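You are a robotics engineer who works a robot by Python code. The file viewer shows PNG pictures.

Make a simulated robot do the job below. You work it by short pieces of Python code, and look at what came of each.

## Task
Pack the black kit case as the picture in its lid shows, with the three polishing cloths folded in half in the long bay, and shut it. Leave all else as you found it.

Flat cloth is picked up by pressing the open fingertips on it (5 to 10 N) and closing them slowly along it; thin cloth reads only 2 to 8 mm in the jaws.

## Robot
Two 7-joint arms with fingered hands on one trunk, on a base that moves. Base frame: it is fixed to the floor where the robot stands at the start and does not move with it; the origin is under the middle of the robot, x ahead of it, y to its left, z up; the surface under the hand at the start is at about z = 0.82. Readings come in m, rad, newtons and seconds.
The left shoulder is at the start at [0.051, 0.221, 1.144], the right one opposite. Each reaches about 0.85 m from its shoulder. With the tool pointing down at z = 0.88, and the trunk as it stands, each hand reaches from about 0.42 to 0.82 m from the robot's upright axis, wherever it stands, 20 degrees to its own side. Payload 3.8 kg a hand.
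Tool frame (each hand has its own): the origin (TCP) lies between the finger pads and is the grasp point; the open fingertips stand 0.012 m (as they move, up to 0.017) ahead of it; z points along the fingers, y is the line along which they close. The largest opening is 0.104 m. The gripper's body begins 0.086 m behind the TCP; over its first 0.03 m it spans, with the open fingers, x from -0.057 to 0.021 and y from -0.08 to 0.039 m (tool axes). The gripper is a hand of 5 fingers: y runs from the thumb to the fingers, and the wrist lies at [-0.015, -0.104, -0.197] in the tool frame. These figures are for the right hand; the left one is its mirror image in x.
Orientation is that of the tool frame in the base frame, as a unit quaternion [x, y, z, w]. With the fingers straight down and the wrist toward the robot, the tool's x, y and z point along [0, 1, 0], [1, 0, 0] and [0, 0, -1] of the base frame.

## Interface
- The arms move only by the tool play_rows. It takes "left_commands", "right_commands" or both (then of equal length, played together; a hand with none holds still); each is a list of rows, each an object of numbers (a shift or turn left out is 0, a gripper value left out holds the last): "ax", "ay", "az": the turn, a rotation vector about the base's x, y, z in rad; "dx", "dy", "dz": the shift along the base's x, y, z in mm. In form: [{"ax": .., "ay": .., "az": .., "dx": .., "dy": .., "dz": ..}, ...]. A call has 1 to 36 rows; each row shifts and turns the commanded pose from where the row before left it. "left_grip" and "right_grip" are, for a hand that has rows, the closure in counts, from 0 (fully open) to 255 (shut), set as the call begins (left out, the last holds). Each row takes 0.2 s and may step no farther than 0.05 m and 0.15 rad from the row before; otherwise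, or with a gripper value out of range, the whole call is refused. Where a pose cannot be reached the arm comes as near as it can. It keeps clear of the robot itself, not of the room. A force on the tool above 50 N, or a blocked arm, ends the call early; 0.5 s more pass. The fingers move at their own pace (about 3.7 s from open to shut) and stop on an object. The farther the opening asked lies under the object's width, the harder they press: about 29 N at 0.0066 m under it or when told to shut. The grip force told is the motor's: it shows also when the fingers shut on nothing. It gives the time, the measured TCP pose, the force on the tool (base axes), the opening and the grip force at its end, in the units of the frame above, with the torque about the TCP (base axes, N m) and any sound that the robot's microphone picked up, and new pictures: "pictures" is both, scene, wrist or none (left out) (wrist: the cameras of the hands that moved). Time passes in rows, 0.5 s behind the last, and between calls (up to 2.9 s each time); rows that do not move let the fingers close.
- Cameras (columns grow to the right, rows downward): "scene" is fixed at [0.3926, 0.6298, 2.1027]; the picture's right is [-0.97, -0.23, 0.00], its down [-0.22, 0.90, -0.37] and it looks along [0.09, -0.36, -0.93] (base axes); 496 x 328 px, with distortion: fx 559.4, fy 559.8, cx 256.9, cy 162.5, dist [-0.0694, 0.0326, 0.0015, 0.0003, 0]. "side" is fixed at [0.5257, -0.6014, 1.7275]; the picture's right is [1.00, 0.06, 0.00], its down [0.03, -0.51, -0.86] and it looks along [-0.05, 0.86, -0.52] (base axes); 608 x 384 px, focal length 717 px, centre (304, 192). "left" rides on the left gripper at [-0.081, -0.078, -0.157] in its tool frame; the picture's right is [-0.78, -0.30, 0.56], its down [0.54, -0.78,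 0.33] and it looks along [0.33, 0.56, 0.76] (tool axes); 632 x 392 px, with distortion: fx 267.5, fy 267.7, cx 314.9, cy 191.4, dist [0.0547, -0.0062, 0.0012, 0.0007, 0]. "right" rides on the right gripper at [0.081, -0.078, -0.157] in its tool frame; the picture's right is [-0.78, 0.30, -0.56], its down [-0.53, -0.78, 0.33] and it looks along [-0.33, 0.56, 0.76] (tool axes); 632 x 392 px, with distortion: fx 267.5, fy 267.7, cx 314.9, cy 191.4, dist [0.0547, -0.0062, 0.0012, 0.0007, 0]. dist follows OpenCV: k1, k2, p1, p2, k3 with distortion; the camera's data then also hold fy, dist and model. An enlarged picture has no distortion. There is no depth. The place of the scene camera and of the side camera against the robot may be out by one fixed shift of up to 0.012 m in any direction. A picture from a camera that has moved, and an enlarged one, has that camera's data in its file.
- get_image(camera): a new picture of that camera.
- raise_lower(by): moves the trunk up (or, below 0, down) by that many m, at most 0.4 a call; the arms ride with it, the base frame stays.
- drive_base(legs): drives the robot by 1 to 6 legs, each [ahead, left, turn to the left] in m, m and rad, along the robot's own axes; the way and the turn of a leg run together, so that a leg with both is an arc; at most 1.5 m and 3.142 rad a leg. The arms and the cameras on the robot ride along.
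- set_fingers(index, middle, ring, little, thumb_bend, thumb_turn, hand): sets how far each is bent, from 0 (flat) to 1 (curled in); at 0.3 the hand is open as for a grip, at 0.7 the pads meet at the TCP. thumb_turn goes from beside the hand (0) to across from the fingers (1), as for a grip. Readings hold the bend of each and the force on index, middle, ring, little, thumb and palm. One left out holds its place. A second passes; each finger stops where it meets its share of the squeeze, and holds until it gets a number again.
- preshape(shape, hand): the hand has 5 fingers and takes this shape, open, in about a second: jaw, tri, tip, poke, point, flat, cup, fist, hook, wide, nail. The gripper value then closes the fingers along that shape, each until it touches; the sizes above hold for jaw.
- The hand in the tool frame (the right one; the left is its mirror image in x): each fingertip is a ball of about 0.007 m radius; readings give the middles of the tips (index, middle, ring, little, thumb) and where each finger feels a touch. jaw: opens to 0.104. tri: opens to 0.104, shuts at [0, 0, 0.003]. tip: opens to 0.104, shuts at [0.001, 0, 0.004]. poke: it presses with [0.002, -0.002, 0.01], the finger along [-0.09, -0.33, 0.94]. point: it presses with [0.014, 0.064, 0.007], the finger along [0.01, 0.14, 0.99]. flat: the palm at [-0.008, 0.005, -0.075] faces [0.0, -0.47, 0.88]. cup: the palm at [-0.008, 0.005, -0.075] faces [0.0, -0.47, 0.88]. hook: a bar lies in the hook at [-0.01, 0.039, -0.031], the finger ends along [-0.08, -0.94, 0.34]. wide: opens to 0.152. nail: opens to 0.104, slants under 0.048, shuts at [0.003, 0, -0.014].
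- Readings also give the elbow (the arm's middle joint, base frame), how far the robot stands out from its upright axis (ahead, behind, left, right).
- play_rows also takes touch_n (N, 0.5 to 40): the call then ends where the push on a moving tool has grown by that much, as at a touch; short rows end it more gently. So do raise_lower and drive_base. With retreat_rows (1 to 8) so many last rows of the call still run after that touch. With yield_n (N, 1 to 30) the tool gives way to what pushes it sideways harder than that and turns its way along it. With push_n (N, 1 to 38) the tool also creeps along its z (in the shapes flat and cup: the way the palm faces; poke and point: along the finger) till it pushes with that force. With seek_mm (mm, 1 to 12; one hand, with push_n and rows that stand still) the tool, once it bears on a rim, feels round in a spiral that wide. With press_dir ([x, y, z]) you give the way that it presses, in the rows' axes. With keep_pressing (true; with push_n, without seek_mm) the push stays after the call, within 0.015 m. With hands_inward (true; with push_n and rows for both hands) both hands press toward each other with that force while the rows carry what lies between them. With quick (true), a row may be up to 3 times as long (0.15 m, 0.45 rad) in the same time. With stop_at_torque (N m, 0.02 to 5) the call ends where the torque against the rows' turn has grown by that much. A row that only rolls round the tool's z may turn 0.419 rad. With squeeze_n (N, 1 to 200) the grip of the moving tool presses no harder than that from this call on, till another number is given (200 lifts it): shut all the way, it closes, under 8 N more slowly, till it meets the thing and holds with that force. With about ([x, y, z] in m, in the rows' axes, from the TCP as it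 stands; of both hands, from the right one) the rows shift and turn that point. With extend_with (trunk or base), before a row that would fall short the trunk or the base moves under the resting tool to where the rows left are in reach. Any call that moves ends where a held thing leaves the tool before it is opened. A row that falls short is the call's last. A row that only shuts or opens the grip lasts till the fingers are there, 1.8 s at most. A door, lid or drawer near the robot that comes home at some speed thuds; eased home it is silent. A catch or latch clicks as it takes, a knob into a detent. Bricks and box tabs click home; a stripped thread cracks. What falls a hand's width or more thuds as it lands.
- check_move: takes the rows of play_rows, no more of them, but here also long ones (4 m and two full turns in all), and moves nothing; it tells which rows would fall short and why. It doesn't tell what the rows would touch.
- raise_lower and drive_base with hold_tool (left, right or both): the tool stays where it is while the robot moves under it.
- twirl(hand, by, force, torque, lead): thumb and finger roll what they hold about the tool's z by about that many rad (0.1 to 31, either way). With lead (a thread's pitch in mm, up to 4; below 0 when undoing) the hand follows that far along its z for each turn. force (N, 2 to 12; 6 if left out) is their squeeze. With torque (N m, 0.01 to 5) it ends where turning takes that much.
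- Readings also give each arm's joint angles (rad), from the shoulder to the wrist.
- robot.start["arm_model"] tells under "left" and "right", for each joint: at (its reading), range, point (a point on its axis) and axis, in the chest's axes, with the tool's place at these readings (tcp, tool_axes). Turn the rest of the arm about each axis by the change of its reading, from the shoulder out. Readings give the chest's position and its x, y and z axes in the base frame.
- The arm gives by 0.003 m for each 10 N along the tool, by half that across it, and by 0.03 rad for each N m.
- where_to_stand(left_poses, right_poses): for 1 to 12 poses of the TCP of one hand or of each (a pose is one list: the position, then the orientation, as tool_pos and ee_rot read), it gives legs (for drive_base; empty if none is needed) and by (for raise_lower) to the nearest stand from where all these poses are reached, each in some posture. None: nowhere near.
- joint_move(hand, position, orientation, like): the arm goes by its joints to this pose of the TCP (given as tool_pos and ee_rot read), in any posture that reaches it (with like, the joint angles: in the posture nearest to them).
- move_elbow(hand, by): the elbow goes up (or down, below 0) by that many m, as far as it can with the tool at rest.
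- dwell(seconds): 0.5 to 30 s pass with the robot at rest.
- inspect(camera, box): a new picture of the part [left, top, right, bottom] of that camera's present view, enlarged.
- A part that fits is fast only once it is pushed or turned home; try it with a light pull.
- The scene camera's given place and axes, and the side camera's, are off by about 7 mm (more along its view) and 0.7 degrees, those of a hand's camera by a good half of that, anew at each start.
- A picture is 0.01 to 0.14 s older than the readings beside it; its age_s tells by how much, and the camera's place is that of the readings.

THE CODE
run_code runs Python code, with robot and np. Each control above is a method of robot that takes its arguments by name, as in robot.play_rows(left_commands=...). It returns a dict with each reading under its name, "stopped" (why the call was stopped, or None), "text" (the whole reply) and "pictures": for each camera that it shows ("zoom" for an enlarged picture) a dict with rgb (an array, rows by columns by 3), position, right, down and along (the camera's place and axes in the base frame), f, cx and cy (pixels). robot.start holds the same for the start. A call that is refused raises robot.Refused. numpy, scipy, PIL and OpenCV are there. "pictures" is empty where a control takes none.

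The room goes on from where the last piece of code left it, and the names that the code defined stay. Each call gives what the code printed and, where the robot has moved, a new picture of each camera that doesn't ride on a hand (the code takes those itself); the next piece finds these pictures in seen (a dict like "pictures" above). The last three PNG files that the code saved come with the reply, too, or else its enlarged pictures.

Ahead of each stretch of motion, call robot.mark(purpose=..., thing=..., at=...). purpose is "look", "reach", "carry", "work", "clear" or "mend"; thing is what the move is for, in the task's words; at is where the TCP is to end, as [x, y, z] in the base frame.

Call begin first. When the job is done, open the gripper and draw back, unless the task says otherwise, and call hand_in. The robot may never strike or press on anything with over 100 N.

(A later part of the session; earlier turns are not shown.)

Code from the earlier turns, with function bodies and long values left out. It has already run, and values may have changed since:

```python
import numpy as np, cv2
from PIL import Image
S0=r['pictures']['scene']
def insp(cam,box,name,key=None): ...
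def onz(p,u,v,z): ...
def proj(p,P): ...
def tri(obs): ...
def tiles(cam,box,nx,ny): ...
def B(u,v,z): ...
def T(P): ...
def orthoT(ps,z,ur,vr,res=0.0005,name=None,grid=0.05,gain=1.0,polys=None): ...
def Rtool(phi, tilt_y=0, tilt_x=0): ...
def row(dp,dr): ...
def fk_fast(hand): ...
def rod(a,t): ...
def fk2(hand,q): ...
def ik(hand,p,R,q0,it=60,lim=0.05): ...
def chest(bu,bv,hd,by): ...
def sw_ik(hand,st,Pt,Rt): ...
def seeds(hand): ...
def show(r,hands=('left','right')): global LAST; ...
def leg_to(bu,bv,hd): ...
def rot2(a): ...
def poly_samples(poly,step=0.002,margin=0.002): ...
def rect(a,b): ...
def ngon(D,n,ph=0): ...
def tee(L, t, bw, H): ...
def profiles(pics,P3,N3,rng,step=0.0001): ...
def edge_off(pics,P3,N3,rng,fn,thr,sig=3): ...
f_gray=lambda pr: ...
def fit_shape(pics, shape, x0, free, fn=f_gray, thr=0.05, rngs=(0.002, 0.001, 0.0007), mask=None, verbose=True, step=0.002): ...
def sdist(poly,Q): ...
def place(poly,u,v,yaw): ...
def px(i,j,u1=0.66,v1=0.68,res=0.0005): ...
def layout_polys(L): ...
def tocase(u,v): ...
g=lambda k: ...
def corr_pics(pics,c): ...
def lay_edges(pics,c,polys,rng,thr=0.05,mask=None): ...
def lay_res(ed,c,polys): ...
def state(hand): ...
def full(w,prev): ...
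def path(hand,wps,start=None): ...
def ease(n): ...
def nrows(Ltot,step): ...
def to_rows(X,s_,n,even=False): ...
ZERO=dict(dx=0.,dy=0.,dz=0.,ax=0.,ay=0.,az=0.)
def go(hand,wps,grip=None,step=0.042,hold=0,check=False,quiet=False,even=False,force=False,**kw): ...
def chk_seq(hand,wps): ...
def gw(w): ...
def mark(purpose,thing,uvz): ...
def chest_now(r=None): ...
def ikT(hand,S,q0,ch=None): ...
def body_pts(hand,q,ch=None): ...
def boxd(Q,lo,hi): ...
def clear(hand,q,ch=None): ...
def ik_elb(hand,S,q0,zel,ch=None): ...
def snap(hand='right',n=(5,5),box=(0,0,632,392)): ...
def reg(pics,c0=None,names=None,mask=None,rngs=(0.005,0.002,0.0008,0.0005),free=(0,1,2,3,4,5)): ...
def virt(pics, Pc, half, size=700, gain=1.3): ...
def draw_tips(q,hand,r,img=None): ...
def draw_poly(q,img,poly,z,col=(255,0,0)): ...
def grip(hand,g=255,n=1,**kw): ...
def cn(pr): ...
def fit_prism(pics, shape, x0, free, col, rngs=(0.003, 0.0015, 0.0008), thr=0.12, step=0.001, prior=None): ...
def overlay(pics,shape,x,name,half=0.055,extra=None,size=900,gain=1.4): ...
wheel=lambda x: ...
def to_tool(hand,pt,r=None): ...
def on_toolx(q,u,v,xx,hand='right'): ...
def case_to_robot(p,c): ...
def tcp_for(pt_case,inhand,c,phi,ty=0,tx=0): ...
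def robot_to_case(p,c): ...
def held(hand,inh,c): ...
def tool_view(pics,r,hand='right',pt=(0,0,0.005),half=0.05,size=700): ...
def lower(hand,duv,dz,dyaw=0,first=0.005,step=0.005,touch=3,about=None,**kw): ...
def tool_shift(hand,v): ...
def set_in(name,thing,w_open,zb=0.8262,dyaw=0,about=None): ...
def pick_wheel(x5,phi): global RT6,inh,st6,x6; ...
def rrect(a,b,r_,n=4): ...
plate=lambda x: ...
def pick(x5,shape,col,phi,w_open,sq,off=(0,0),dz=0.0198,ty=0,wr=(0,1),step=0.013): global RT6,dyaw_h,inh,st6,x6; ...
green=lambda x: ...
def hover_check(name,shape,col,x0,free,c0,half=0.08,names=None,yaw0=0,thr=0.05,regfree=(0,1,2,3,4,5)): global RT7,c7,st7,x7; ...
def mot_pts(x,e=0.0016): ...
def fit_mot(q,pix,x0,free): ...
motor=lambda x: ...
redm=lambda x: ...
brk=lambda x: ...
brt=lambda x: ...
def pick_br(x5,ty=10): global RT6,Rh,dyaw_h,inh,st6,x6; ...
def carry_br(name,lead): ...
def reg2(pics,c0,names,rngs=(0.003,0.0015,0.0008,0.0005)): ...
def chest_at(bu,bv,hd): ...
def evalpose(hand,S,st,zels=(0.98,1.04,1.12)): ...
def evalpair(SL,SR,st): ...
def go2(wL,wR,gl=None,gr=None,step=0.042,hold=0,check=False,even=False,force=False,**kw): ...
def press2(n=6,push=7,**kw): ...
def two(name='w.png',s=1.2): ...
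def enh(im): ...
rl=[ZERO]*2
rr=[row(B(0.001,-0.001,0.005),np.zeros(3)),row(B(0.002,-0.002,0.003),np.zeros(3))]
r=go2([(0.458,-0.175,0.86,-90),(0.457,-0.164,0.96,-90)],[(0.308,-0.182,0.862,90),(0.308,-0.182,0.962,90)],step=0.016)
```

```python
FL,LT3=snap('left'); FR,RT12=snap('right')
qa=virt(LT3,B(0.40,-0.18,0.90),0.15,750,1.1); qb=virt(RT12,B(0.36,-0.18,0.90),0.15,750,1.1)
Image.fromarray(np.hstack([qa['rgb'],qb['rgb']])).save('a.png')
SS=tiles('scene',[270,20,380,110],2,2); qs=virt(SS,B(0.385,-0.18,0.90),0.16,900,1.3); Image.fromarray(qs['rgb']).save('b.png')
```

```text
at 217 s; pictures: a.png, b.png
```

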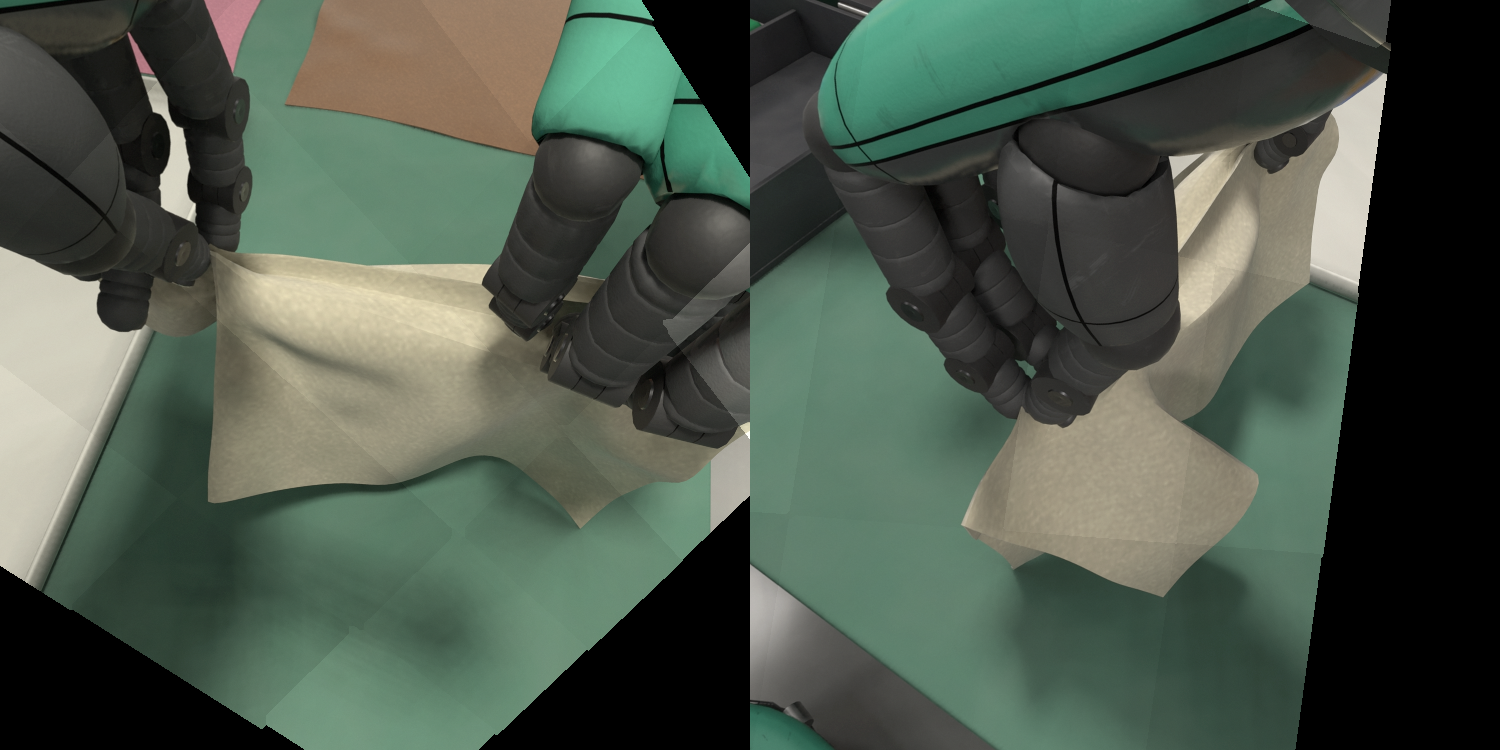

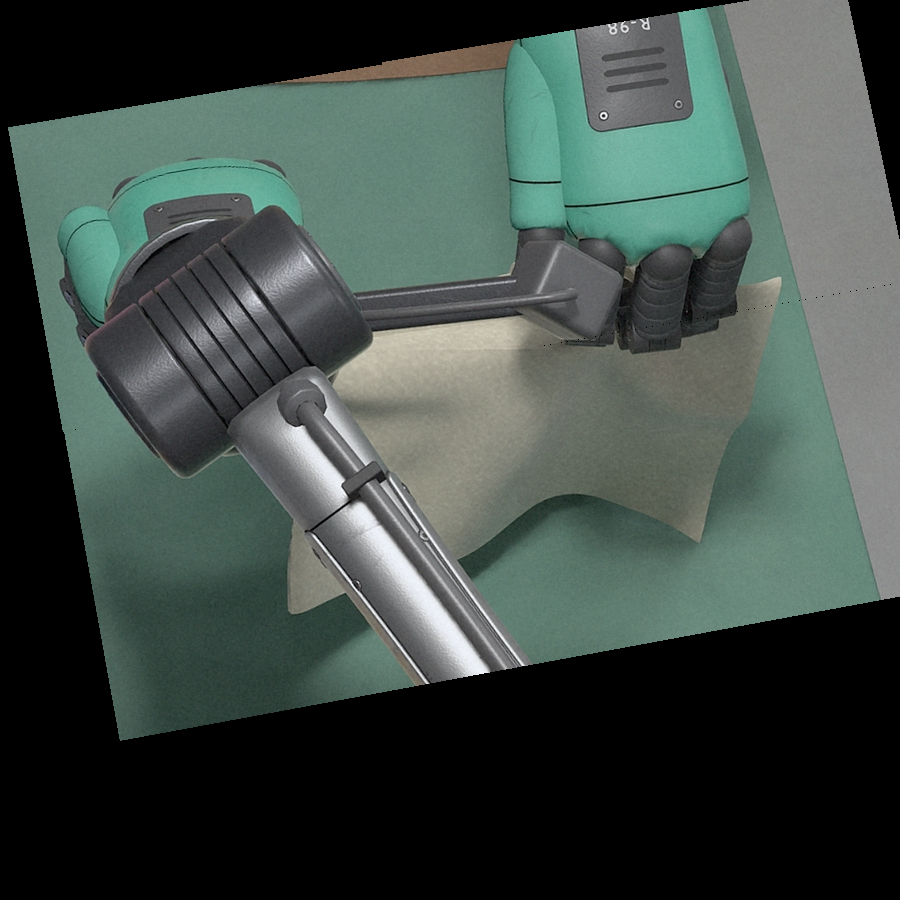

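```python
def shifted(q,duv):
    q=dict(q); q['position']=q['position']+B(*duv); return q
qs2=shifted(qs,(-0.003,0.007,0)); qa2=shifted(qa,(-0.005,-0.003,0))
for n,o in [('far-left low',[(qa2,209,502),(qs2,289,612)]),('near-left corner',[(qa2,580,527),(qs2,700,543),(qb,263,570)]),('near ridge end',[(qs2,781,277),(qb,212,523)]),('edge high',[(qa2,485,456),(qs2,565,494)])]:
    X,e=tri(o); print(n,T(X).round(3),e)
for n,px_ in [('near-right corner',(414,597)),('bulge',(508,480)),('far-right low',(560,284)),('far top',(587,140)),('mid low',(440,418))]:
    print(n,[T(onz(qb,*px_,z)).round(3) for z in (0.83,0.86,0.9,0.94)])
```

```text
far-left low [ 0.447 -0.122  0.89 ] [0.0021, 0.0021]
near-left corner [ 0.289 -0.163  0.822] [0.0018, 0.0005, 0.0014]
near ridge end [ 0.263 -0.189  0.956] [0.0011, 0.0011]
edge high [ 0.34  -0.177  0.849] [0.0013, 0.0013]
near-right corner [array([ 0.312, -0.228,  0.83 ]), array([ 0.303, -0.232,  0.86 ]), array([ 0.291, -0.236,  0.9  ]), array([ 0.279, -0.241,  0.94 ])]
bulge [array([ 0.383, -0.24 ,  0.83 ]), array([ 0.367, -0.242,  0.86 ]), array([ 0.345, -0.245,  0.9  ]), array([ 0.323, -0.248,  0.94 ])]
far-right low [array([ 0.516, -0.213,  0.83 ]), array([ 0.486, -0.218,  0.86 ]), array([ 0.445, -0.225,  0.9  ]), array([ 0.404, -0.231,  0.94 ])]
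far top [array([ 0.658, -0.177,  0.83 ]), array([ 0.613, -0.186,  0.86 ]), array([ 0.552, -0.198,  0.9  ]), array([ 0.492, -0.209,  0.94 ])]
mid low [array([ 0.397, -0.196,  0.83 ]), array([ 0.379, -0.203,  0.86 ]), array([ 0.355, -0.212,  0.9  ]), array([ 0.331, -0.221,  0.94 ])]
at 217 s; pictures: none, as the robot has not moved
```

```python
oL=np.array([0.149,0.0178,0.0])   # left TCP relative to right TCP
def pair(ws,**kw):
    return go2([tuple(np.array(w)+oL)+(-90,) for w in ws],[tuple(w)+(90,) for w in ws],**kw)
r=pair([(0.318,-0.12,0.94),(0.33,-0.05,0.91),(0.338,0.015,0.902)],step=0.02)
FL,LT3=snap('left'); FR,RT12=snap('right')
def look3(c,half=0.15,name='a.png',box=None):
    global qa,qb,qs
    qa=virt(snap('left')[1],B(c[0]+0.02,c[1],c[2]),half,750,1.15); qb=virt(snap('right')[1],B(c[0]-0.02,c[1],c[2]),half,750,1.15)
    Image.fromarray(np.hstack([qa['rgb'],qb['rgb']])).save(name)
    uv=proj(S0,B(*c))[0]; bx=[int(uv[0]-70),int(max(0,uv[1]-60)),int(uv[0]+70),int(min(328,uv[1]+60))]
    qs=virt(tiles('scene',bx,2,2),B(*c),half+0.01,900,1.3); Image.fromarray(qs['rgb']).save('b.png')
look3((0.41,-0.02,0.86))
```

```text
t 219.9 stopped None base [-0.1064, 0.0103, 0.078]
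left uvz [0.4864 0.0332 0.902 ] phi -90.1 zax [-0. -0. -1.] F [-3.3, -1.1, 0.1] w 0.0 gf 29.3 elb [0.28 0.37 1.06] q [ 1.96  0.72 -1.52  1.48  2.06 -1.19 -0.73] ff [0.0, 0.1, 0.0, 0.0, 0.0, 0.0]
right uvz [0.3378 0.0153 0.9006] phi 90.1 zax [-0. -0. -1.] F [3.5, 0.8, 0.9] w 0.0 gf 28.8 elb [ 0.19 -0.37  1.09] q [ 2.09  0.6  -1.63  1.88  2.07 -1.   -0.52] ff [0.1, 0.0, 0.1, 0.1, 0.1, 0.1]
extra {"left joints allow a turn about the tool's z of": [1.222, -1.92], "right joints allow a turn about the tool's z of": [3.665, -2.618]}
at 220 s; pictures: scene, side, a.png, b.png
```

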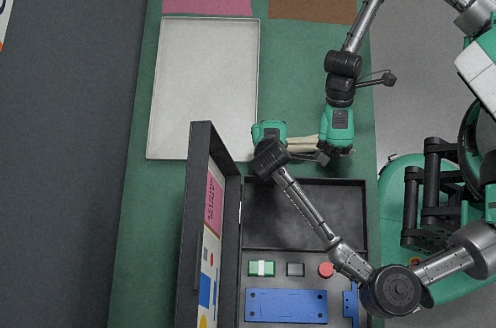

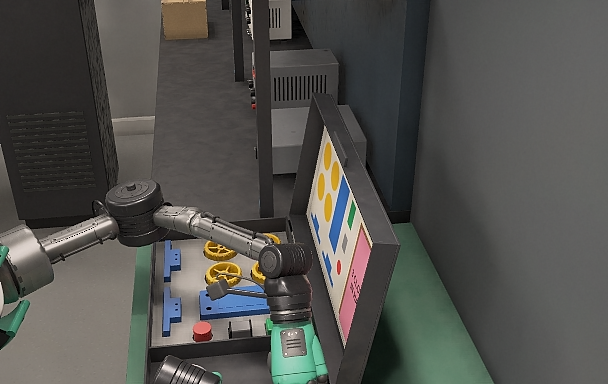

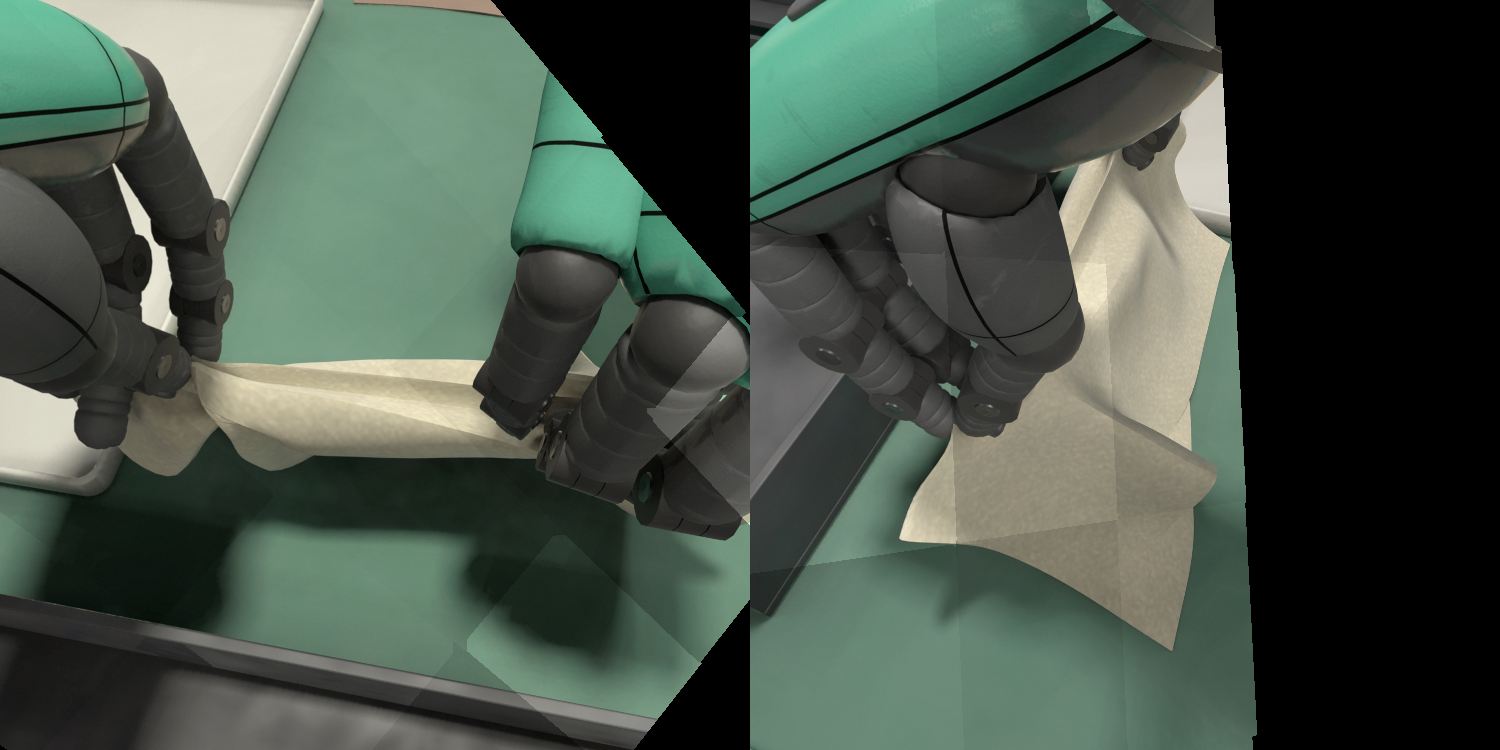

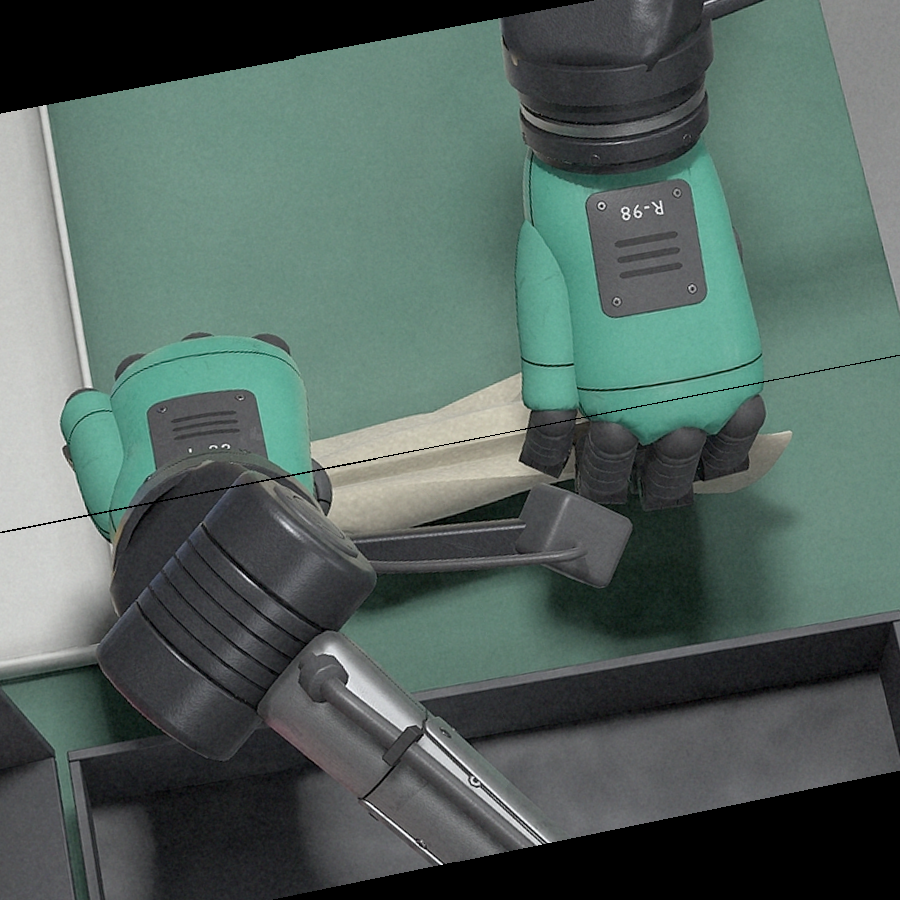

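```python
oL=np.array([0.1465,0.0178,0.0])
r=pair([(0.345,0.08,0.90),(0.346,0.15,0.893),(0.346,0.19,0.878),(0.346,0.208,0.868)],step=0.018)
look3((0.42,0.16,0.85))
```

```text
t 223.0 stopped None base [-0.1064, 0.0103, 0.078]
left uvz [0.4922 0.2265 0.8675] phi -90.1 zax [-0.    0.01 -1.  ] F [-3.2, -0.8, 0.3] w 0.0 gf 29.3 elb [0.21 0.46 1.03] q [ 1.86  1.11 -1.47  1.48  2.13 -1.36 -1.1 ] ff [0.0, 0.0, 0.1, 0.0, 0.1, 0.0]
right uvz [0.3461 0.2077 0.8684] phi 89.9 zax [-0. -0. -1.] F [3.2, 0.9, 0.1] w 0.0 gf 29.1 elb [ 0.25 -0.2   1.09] q [ 2.07 -0.02 -1.68  1.44  2.   -0.87 -0.35] ff [0.0, 0.0, 0.0, 0.0, 0.0, 0.1]
extra {"left joints allow a turn about the tool's z of": [1.92, -1.92], "right joints allow a turn about the tool's z of": [1.222, -0.873]}
at 223 s; pictures: scene, side, a.png, b.png
```

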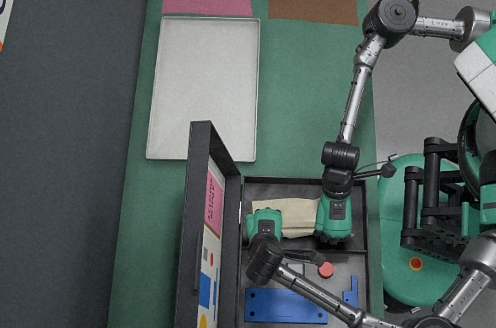

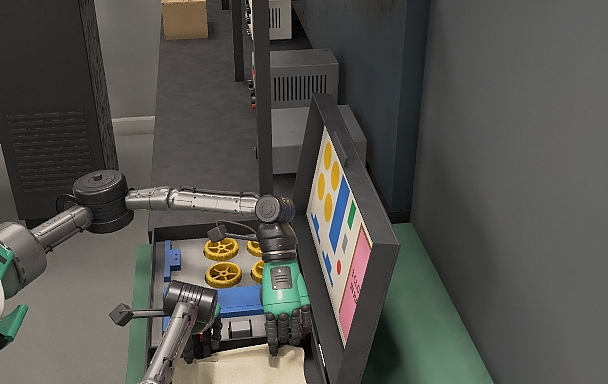

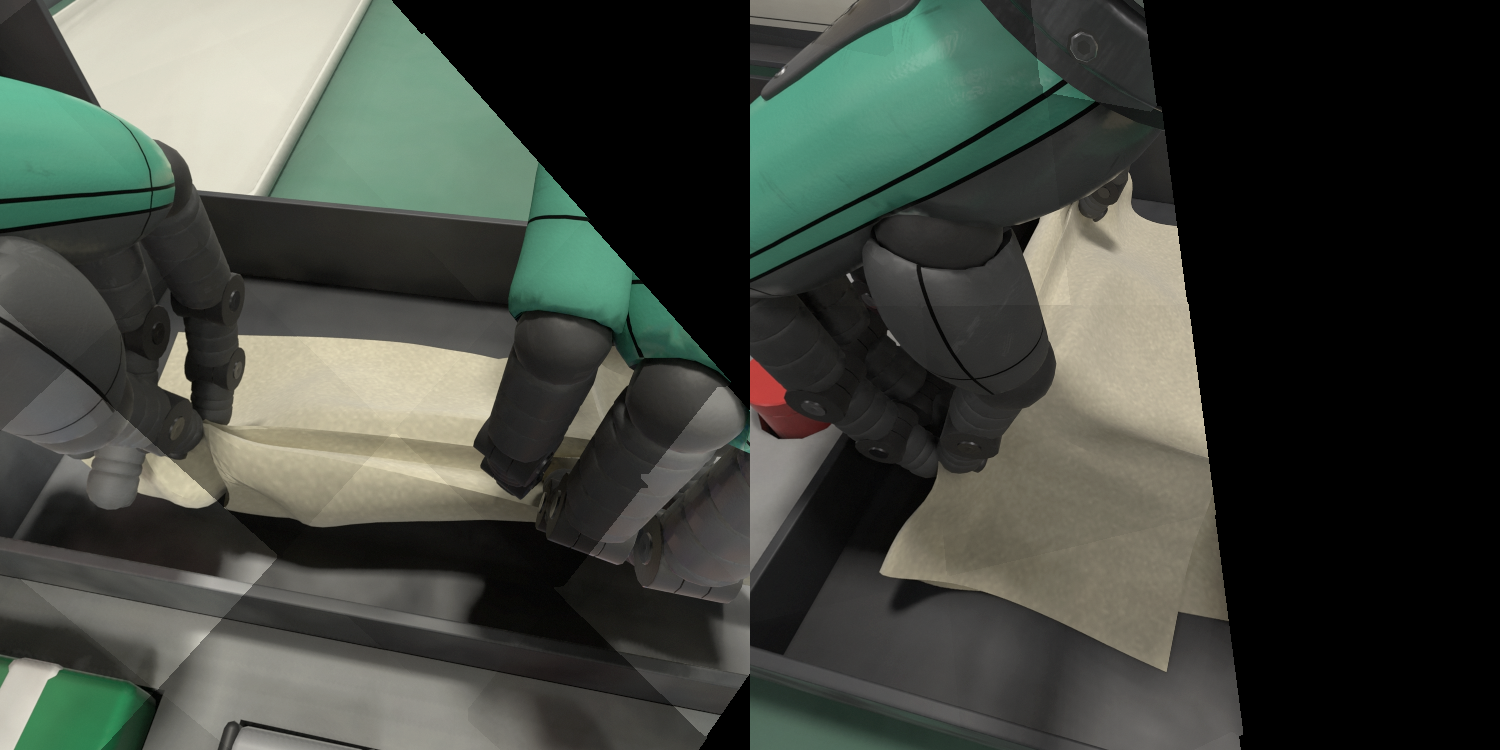

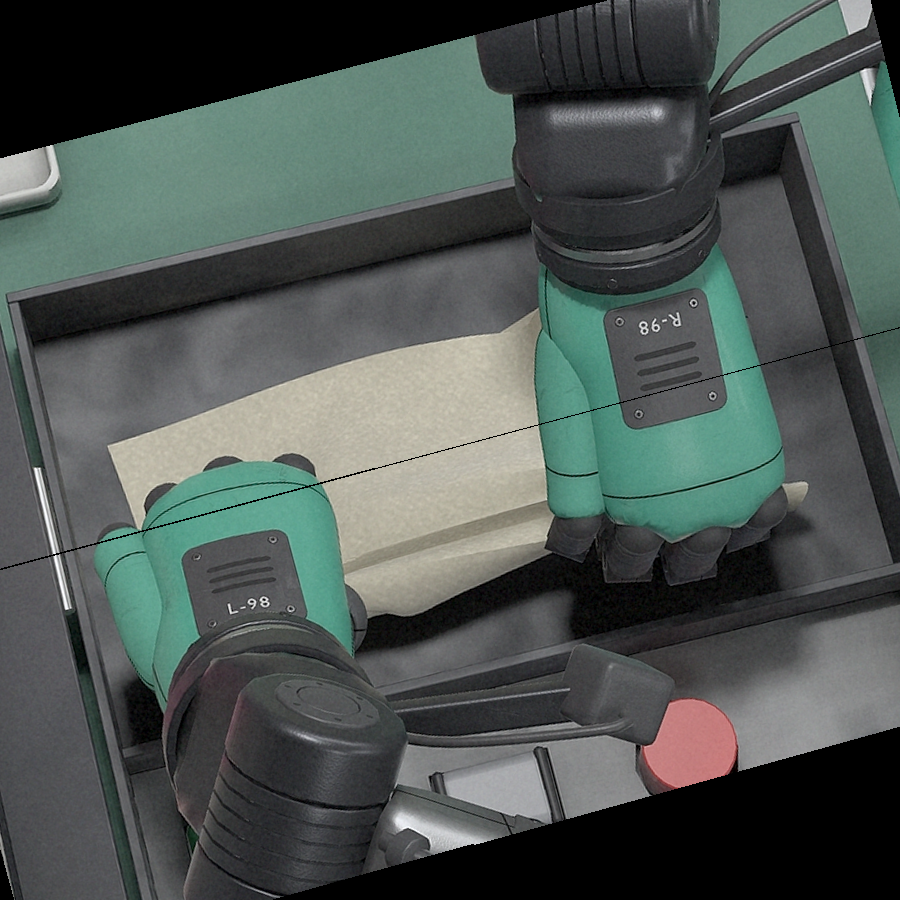

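```python
r=pair([(0.346,0.204,0.852)],step=0.008)
mark('clear','cream polishing cloth',(0.346,0.2,0.92))
r=go2([(0.4925,0.203,0.856,-90)],[(0.346,0.201,0.854,90)],gl=gw(0.024),gr=gw(0.024),step=0.006,hold=2)
print(r['left_fingertips'],r['right_fingertips'])
r=go2([(0.4925,0.203,0.885,-90),(0.49,0.20,0.925,-90)],[(0.346,0.201,0.885,90),(0.344,0.198,0.925,90)],step=0.02)
look3((0.42,0.165,0.835))
```

```text
t 224.1 stopped None base [-0.1063, 0.0103, 0.078]
left uvz [0.4925 0.2218 0.8524] phi -90.1 zax [-0. -0. -1.] F [-3.4, -1.1, 0.3] w 0.0 gf 29.4 elb [0.21 0.46 1.03] q [ 1.83  1.1  -1.47  1.48  2.13 -1.33 -1.12] ff [0.0, 0.1, 0.1, 0.1, 0.1, 0.1]
right uvz [0.3466 0.2046 0.8532] phi 89.9 zax [-0.  0. -1.] F [3.4, 0.7, 0.3] w 0.0 gf 28.8 elb [ 0.25 -0.21  1.08] q [ 2.04 -0.01 -1.7   1.45  1.98 -0.84 -0.35] ff [0.0, 0.0, 0.0, 0.0, 0.0, 0.0]
extra {"left joints allow a turn about the tool's z of": [1.92, -1.92], "right joints allow a turn about the tool's z of": [1.222, -0.873]}
t 225.6 stopped None base [-0.1064, 0.0103, 0.078]
left uvz [0.4934 0.2018 0.8559] phi -90.1 zax [ 0.01 -0.   -1.  ] F [-0.1, 0.0, 0.2] w 0.0236 gf 0.1 elb [0.21 0.45 1.03] q [ 1.85  1.08 -1.5   1.5   2.12 -1.3  -1.08] ff [0.1, 0.1, 0.0, 0.0, 0.1, 0.1]
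right uvz [0.3448 0.2002 0.8532] phi 90.0 zax [ 0.01 -0.   -1.  ] F [0.2, 0.0, 0.5] w 0.0244 gf 0.0 elb [ 0.25 -0.21  1.08] q [ 2.05  0.   -1.71  1.48  1.97 -0.83 -0.34] ff [0.1, 0.0, 0.0, 0.0, 0.0, 0.1]
extra {'left_mean force': [-0.11, 0.08, 0.27], 'right_mean force': [0.11, -0.11, 0.28], "left joints allow a turn about the tool's z of": [1.92, -1.745], "right joints allow a turn about the tool's z of": [1.222, -1.047]}
[[-0.0061, 0.0193, 0.0043], [0.0109, 0.0196, 0.0036], [0.0272, 0.0194, 0.0002], [0.043, 0.0215, -0.0124], [0.0, -0.0199, 0.0022]] [[0.0059, 0.0192, 0.0044], [-0.0102, 0.0202, 0.0046], [-0.0281, 0.0204, -0.0007], [-0.0433, 0.0214, -0.0132], [0.0003, -0.0218, 0.0035]]
t 227.1 stopped None base [-0.1064, 0.0103, 0.078]
left uvz [0.4903 0.2005 0.9255] phi -89.6 zax [-0.  0. -1.] F [-0.1, 0.1, 0.1] w 0.0236 gf 0.2 elb [0.22 0.45 1.05] q [ 1.96  1.05 -1.44  1.47  2.13 -1.43 -0.98] ff [0.0, 0.0, 0.0, 0.1, 0.0, 0.0]
right uvz [0.3445 0.198  0.925 ] phi 90.0 zax [-0.  0. -1.] F [0.4, -0.1, 0.4] w 0.0244 gf 0.1 elb [ 0.24 -0.21  1.11] q [ 2.14  0.01 -1.6   1.44  2.06 -0.96 -0.34] ff [0.0, 0.0, 0.0, 0.1, 0.0, 0.0]
extra {"left joints allow a turn about the tool's z of": [1.571, -1.745], "right joints allow a turn about the tool's z of": [1.396, -0.873]}
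at 227 s; pictures: scene, side, a.png, b.png
```

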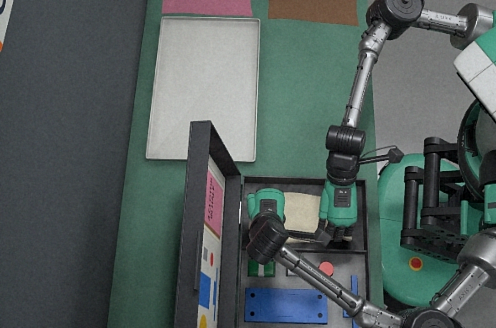

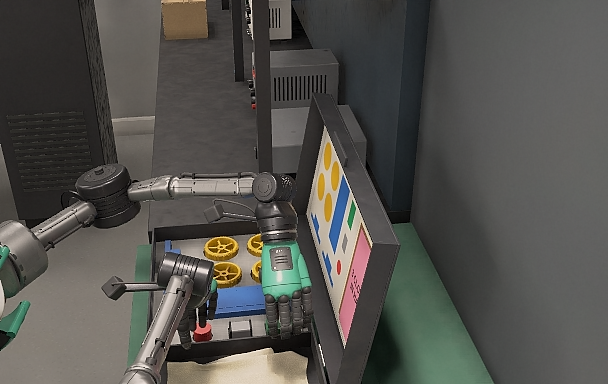

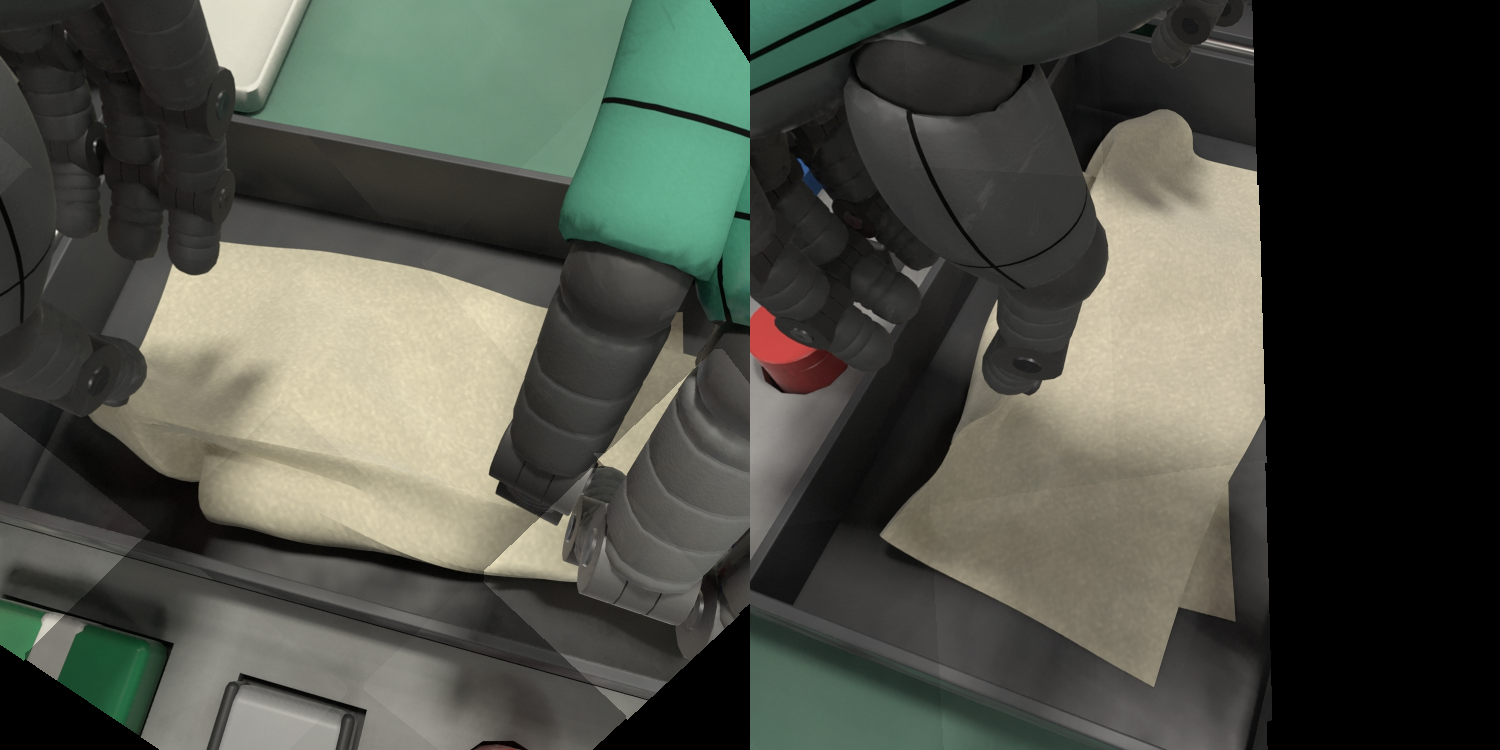

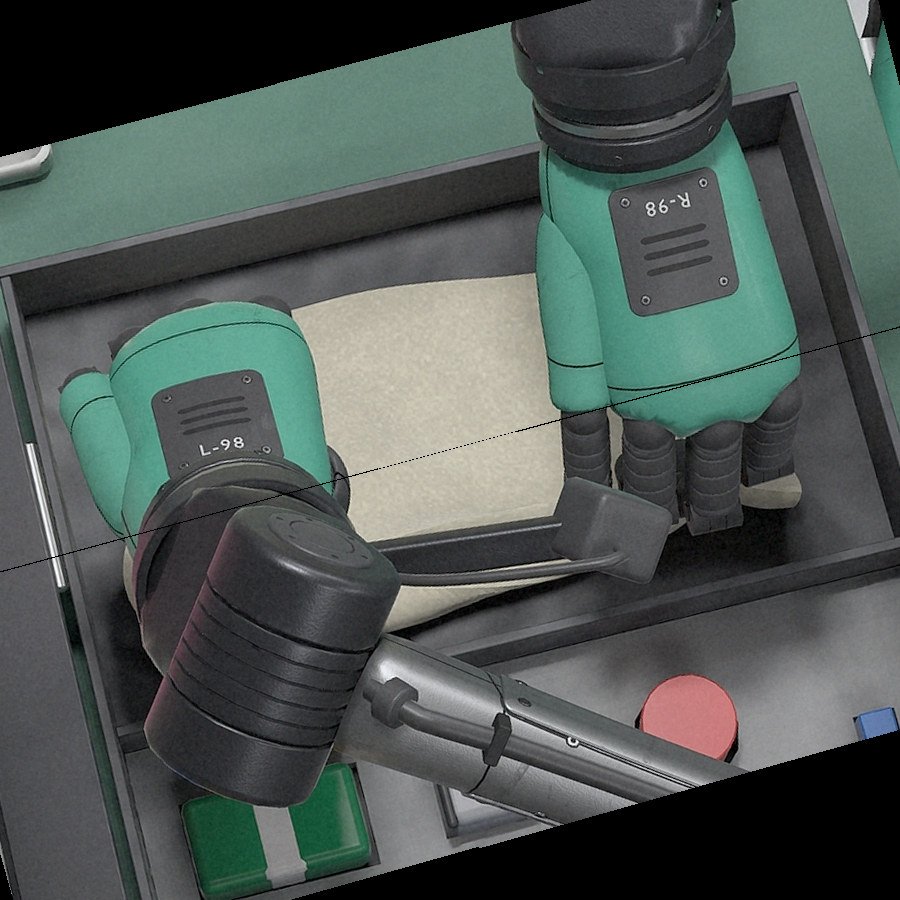

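```python
mark('reach','brown polishing cloth',(0.29,-0.513,0.83))
r=robot.drive_base(legs=[leg_to(-0.105,-0.29,-7.5)]); show(r)
def bay(name='o.png'):
    global SB,DB
    SB=tiles('scene',[230,160,380,270],2,2); DB=tiles('side',[140,330,340,384],2,1)
    pb=[shifted(p,(-0.003,0.007,0)) for p in SB]
    return orthoT(pb,0.83,(0.26,0.58),(0.05,0.28),0.00033,name,gain=1.25)
_=bay()
p=insp('side',[150,300,330,384],'b.png')
```

```text
t 229.6 stopped None base [-0.0376, -0.3084, 0.075]
left uvz [ 0.4876 -0.1219  0.9254] phi -89.6 zax [-0.  0. -1.] F [0.0, 0.1, 0.5] w 0.0236 gf 0.1 elb [0.22 0.13 1.05] q [ 1.95  1.05 -1.44  1.47  2.13 -1.43 -0.98] ff [0.0, 0.1, 0.1, 0.0, 0.0, 0.0]
right uvz [ 0.3413 -0.1237  0.9253] phi 89.9 zax [-0.  0. -1.] F [0.6, -0.3, 0.5] w 0.0244 gf 0.0 elb [ 0.24 -0.54  1.11] q [ 2.14  0.01 -1.6   1.44  2.06 -0.96 -0.34] ff [0.0, 0.0, 0.0, 0.0, 0.0, 0.0]
b.png (384, 608, 3) 2420.4 520.2 -264.5
at 230 s; pictures: scene, side, o.png, b.png
```

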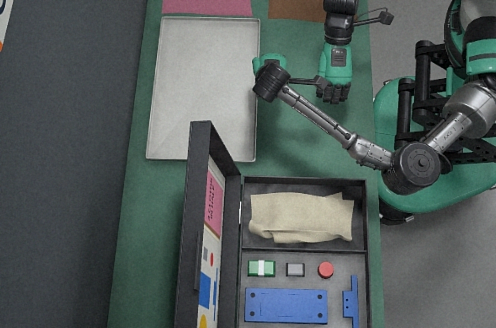

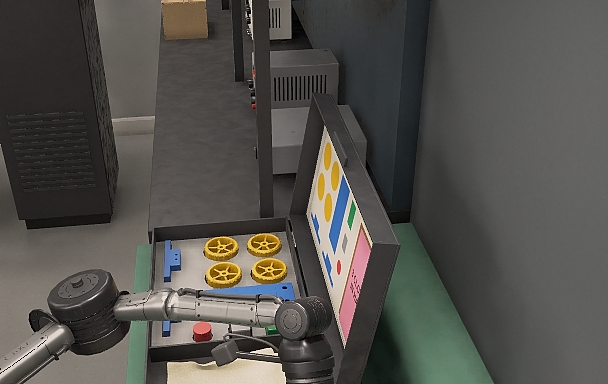

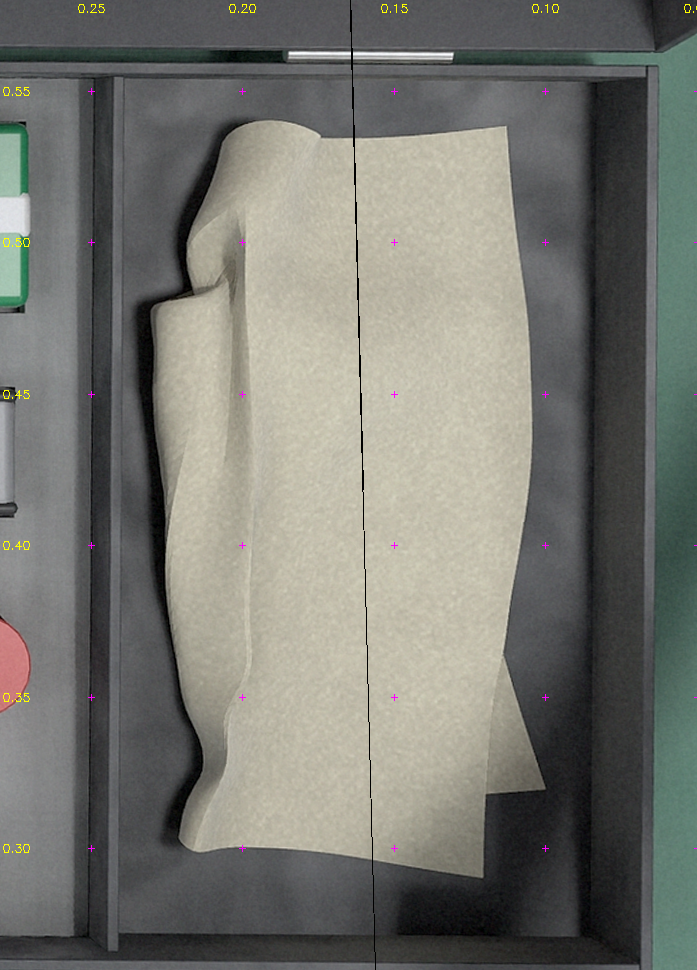

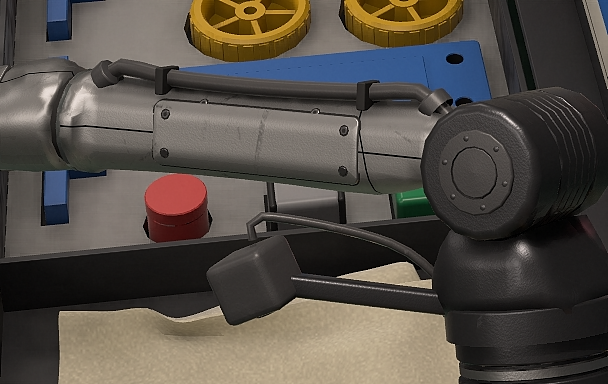

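```python
def hp(im):
    g=cv2.cvtColor(im,cv2.COLOR_RGB2GRAY).astype(np.float32); g=cv2.GaussianBlur(g,(0,0),1.0)-cv2.GaussianBlur(g,(0,0),5); return g/np.sqrt(cv2.GaussianBlur(g*g,(0,0),8)+0.5)
def sweep(pa,pb,ur,vr,zs,res=0.0004,win=7,shift=(0,0)):
    sc=[]
    for z in zs:
        a=hp(orthoT(pa,z,ur,vr,res,grid=0)); b=hp(orthoT([shifted(p,(*shift,0)) for p in (pb if isinstance(pb,list) else [pb])],z,ur,vr,res,grid=0))
        sc.append(cv2.GaussianBlur(a*b,(0,0),win))
    sc=np.array(sc); return np.array(zs)[sc.argmax(0)],sc.max(0)
pb=[shifted(p,(-0.003,0.007,0)) for p in SB]
for nm,qq in (('left',qa),('right',qb)):
    a=hp(orthoT(pb,0.83,(0.36,0.44),(0.125,0.185),0.0004,grid=0)); b=hp(orthoT(qq,0.83,(0.34,0.46),(0.105,0.205),0.0004,grid=0))
    m=cv2.matchTemplate(b,a,cv2.TM_CCOEFF_NORMED); i,j=np.unravel_index(m.argmax(),m.shape); print(nm,m.max(),(50-i)*0.0004,(50-j)*0.0004)
    sh=(-(50-i)*0.0004,-(50-j)*0.0004)
    Hm,S_=sweep(pb,qq,(0.27,0.56),(0.08,0.245),np.arange(0.818,0.862,0.0005),shift=sh)
    im=cv2.applyColorMap(np.clip((Hm-0.82)/0.035*255,0,255).astype(np.uint8),cv2.COLORMAP_TURBO)[...,::-1].copy(); im[S_<0.35]//=5
    globals()['H_'+nm]=im
base=orthoT(pb,0.83,(0.27,0.56),(0.08,0.245),0.0004,grid=0); g=cv2.GaussianBlur(cv2.cvtColor(base,cv2.COLOR_RGB2GRAY),(0,0),3).astype(float); g=np.clip((g-150)*4.5,0,255).astype(np.uint8)
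Image.fromarray(np.hstack([H_left,H_right,np.dstack([g]*3)])).save('a.png')
```

```text
left 0.3211394 0.0036000000000000003 0.0028
right 0.30039462 0.002 -0.0008
at 230 s; pictures: a.png
```

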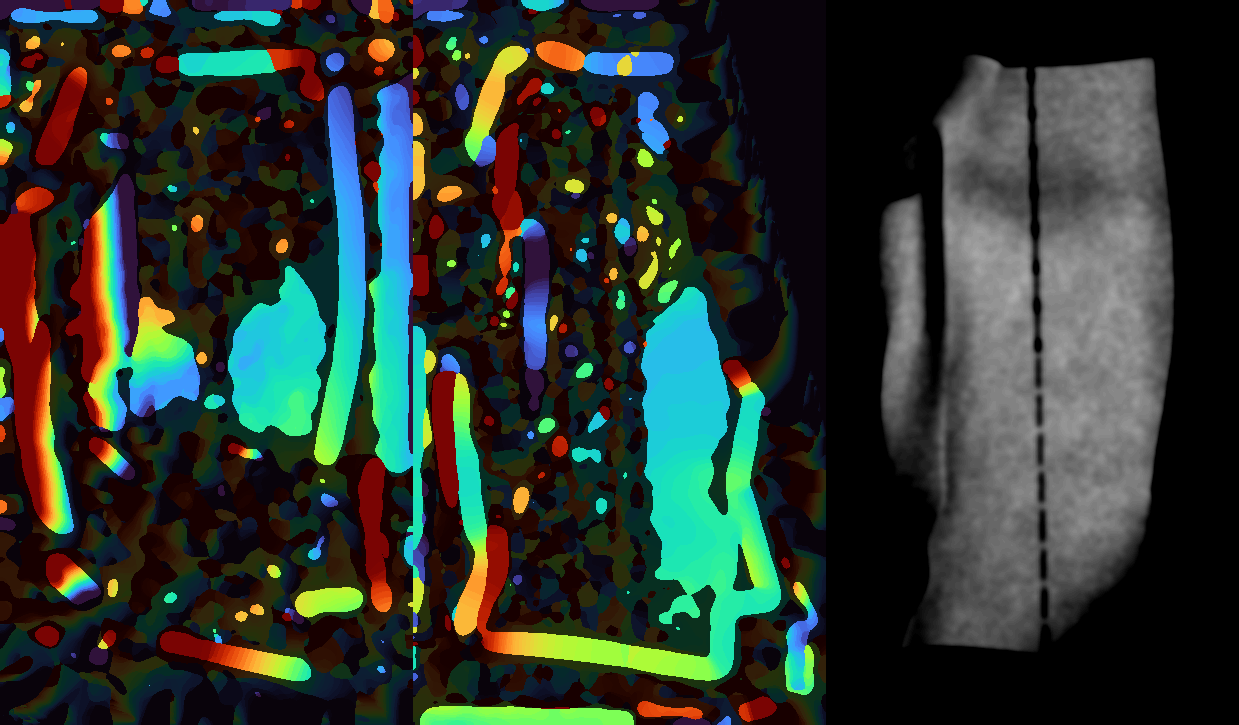

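```python
mark('mend','cream polishing cloth',(0.305,0.147,0.83))
r=robot.preshape(shape='tip',hand='right'); r=robot.preshape(shape='tip',hand='left'); show(r); print(r['left_fingertips'])
r=robot.drive_base(legs=[leg_to(-0.1,0.03,-7.5)]); show(r)
print(state('left'),T(Rtool(-90,-15)[:,2]),T(Rtool(-90,15)[:,2]))
go2([(0.525,0.142,0.875,-90,15),(0.525,0.142,0.83,-90,15),(0.525,0.13,1.1,-90,15),(0.525,0.23,0.94,-90,15),(0.525,0.14,0.85,-90,15)],[(0.305,0.147,0.875,90),(0.305,0.147,0.83,90),(0.305,0.135,1.1,90),(0.305,0.235,0.94,90),(0.305,0.145,0.85,90)],check=True)
```

```text
t 231.4 stopped None base [-0.0376, -0.3083, 0.075]
left uvz [ 0.4875 -0.1211  0.9255] phi -89.6 zax [-0.  0. -1.] F [0.0, 0.1, 0.5] w 0.0922 gf 0.1 elb [0.22 0.13 1.05] q [ 1.95  1.05 -1.44  1.47  2.13 -1.43 -0.98] ff [0.0, 0.0, 0.1, 0.0, 0.0, 0.1]
right uvz [ 0.3414 -0.123   0.9255] phi 90.1 zax [-0.  0. -1.] F [0.5, -0.5, 0.4] w 0.0968 gf 0.1 elb [ 0.24 -0.54  1.11] q [ 2.14  0.01 -1.6   1.44  2.06 -0.96 -0.34] ff [0.0, 0.0, 0.0, 0.0, 0.0, 0.0]
[[-0.0006, 0.0569, 0.0024], [0.0077, -0.004, -0.0431], [0.0254, -0.0083, -0.0518], [0.036, -0.0085, -0.0562], [-0.0005, -0.0579, 0.0017]]
t 234.0 stopped None base [-0.1063, 0.0047, 0.08]
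left uvz [0.4864 0.2022 0.9255] phi -89.4 zax [-0.    0.01 -1.  ] F [0.2, -0.4, 0.4] w 0.0916 gf 0.1 elb [0.21 0.45 1.05] q [ 1.95  1.05 -1.44  1.47  2.13 -1.43 -0.98] ff [0.0, 0.0, 0.1, 0.0, 0.0, 0.0]
right uvz [0.3404 0.1996 0.9258] phi 90.3 zax [-0.  0. -1.] F [-0.1, -0.6, 0.2] w 0.0968 gf 0.1 elb [ 0.24 -0.21  1.11] q [ 2.14  0.01 -1.6   1.44  2.06 -0.96 -0.34] ff [0.1, 0.0, 0.1, 0.0, 0.0, 0.1]
[  0.48636742   0.20219702   0.9255     -89.36962296  -0.18996485
   0.36687203] [-0.25881905 -0.         -0.96592583] [ 0.25881905  0.         -0.96592583]
CHECK 20 ['every row is in reach']
at 234 s; pictures: scene, side
```

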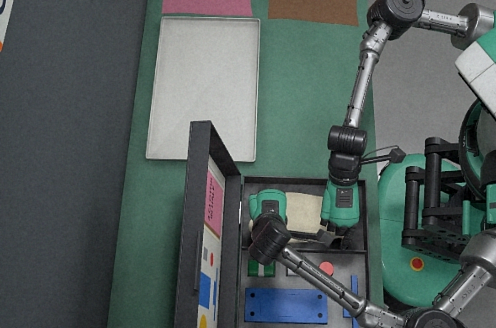

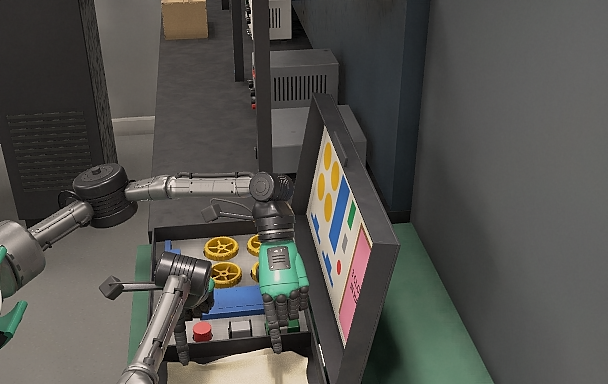

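```python
r=go2([(0.523,0.143,0.885,-90,15,0)],[(0.305,0.148,0.885,90,0,0)],gl=gw(0.027),gr=gw(0.027),step=0.011,hold=1)
FL,LT4=snap('left'); FR,RT13=snap('right')
a=orthoT(LT4,0.828,(0.44,0.6),(0.06,0.25),0.0003,'o.png',gain=1.3,grid=0.02)
b=orthoT(RT13,0.832,(0.26,0.42),(0.06,0.25),0.0003,'o2.png',gain=1.3,grid=0.02)
print(r['left_fingertips'],r['right_fingertips'])
```

```text
t 239.3 stopped None base [-0.1064, 0.0051, 0.08]
left uvz [0.5226 0.1445 0.8856] phi -89.8 zax [ 0.26  0.   -0.97] F [0.0, 0.0, 0.4] w 0.0254 gf 0.2 elb [0.22 0.44 1.04] q [ 1.87  1.01 -1.45  1.61  1.93 -1.1  -0.99] ff [0.0, 0.0, 0.1, 0.0, 0.1, 0.1]
right uvz [0.3049 0.1493 0.8844] phi 90.3 zax [-0.  0. -1.] F [0.6, 0.0, 0.5] w 0.0262 gf 0.0 elb [ 0.23 -0.27  1.11] q [ 2.14  0.22 -1.69  1.76  1.99 -0.84 -0.26] ff [0.0, 0.0, 0.0, 0.0, 0.1, 0.0]
extra {"left joints allow a turn about the tool's z of": [2.269, -1.745], "right joints allow a turn about the tool's z of": [1.571, -1.745]}
[[0.0005, 0.0205, 0.0037], [0.0091, -0.0043, -0.0472], [0.0248, -0.0072, -0.0544], [0.0353, -0.0072, -0.0614], [0.0, -0.0208, 0.0031]] [[-0.0002, 0.0199, 0.0038], [-0.009, -0.0037, -0.0472], [-0.025, -0.0073, -0.0555], [-0.0362, -0.0086, -0.0615], [0.0002, -0.0209, 0.0036]]
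at 239 s; pictures: scene, side, o.png, o2.png
```

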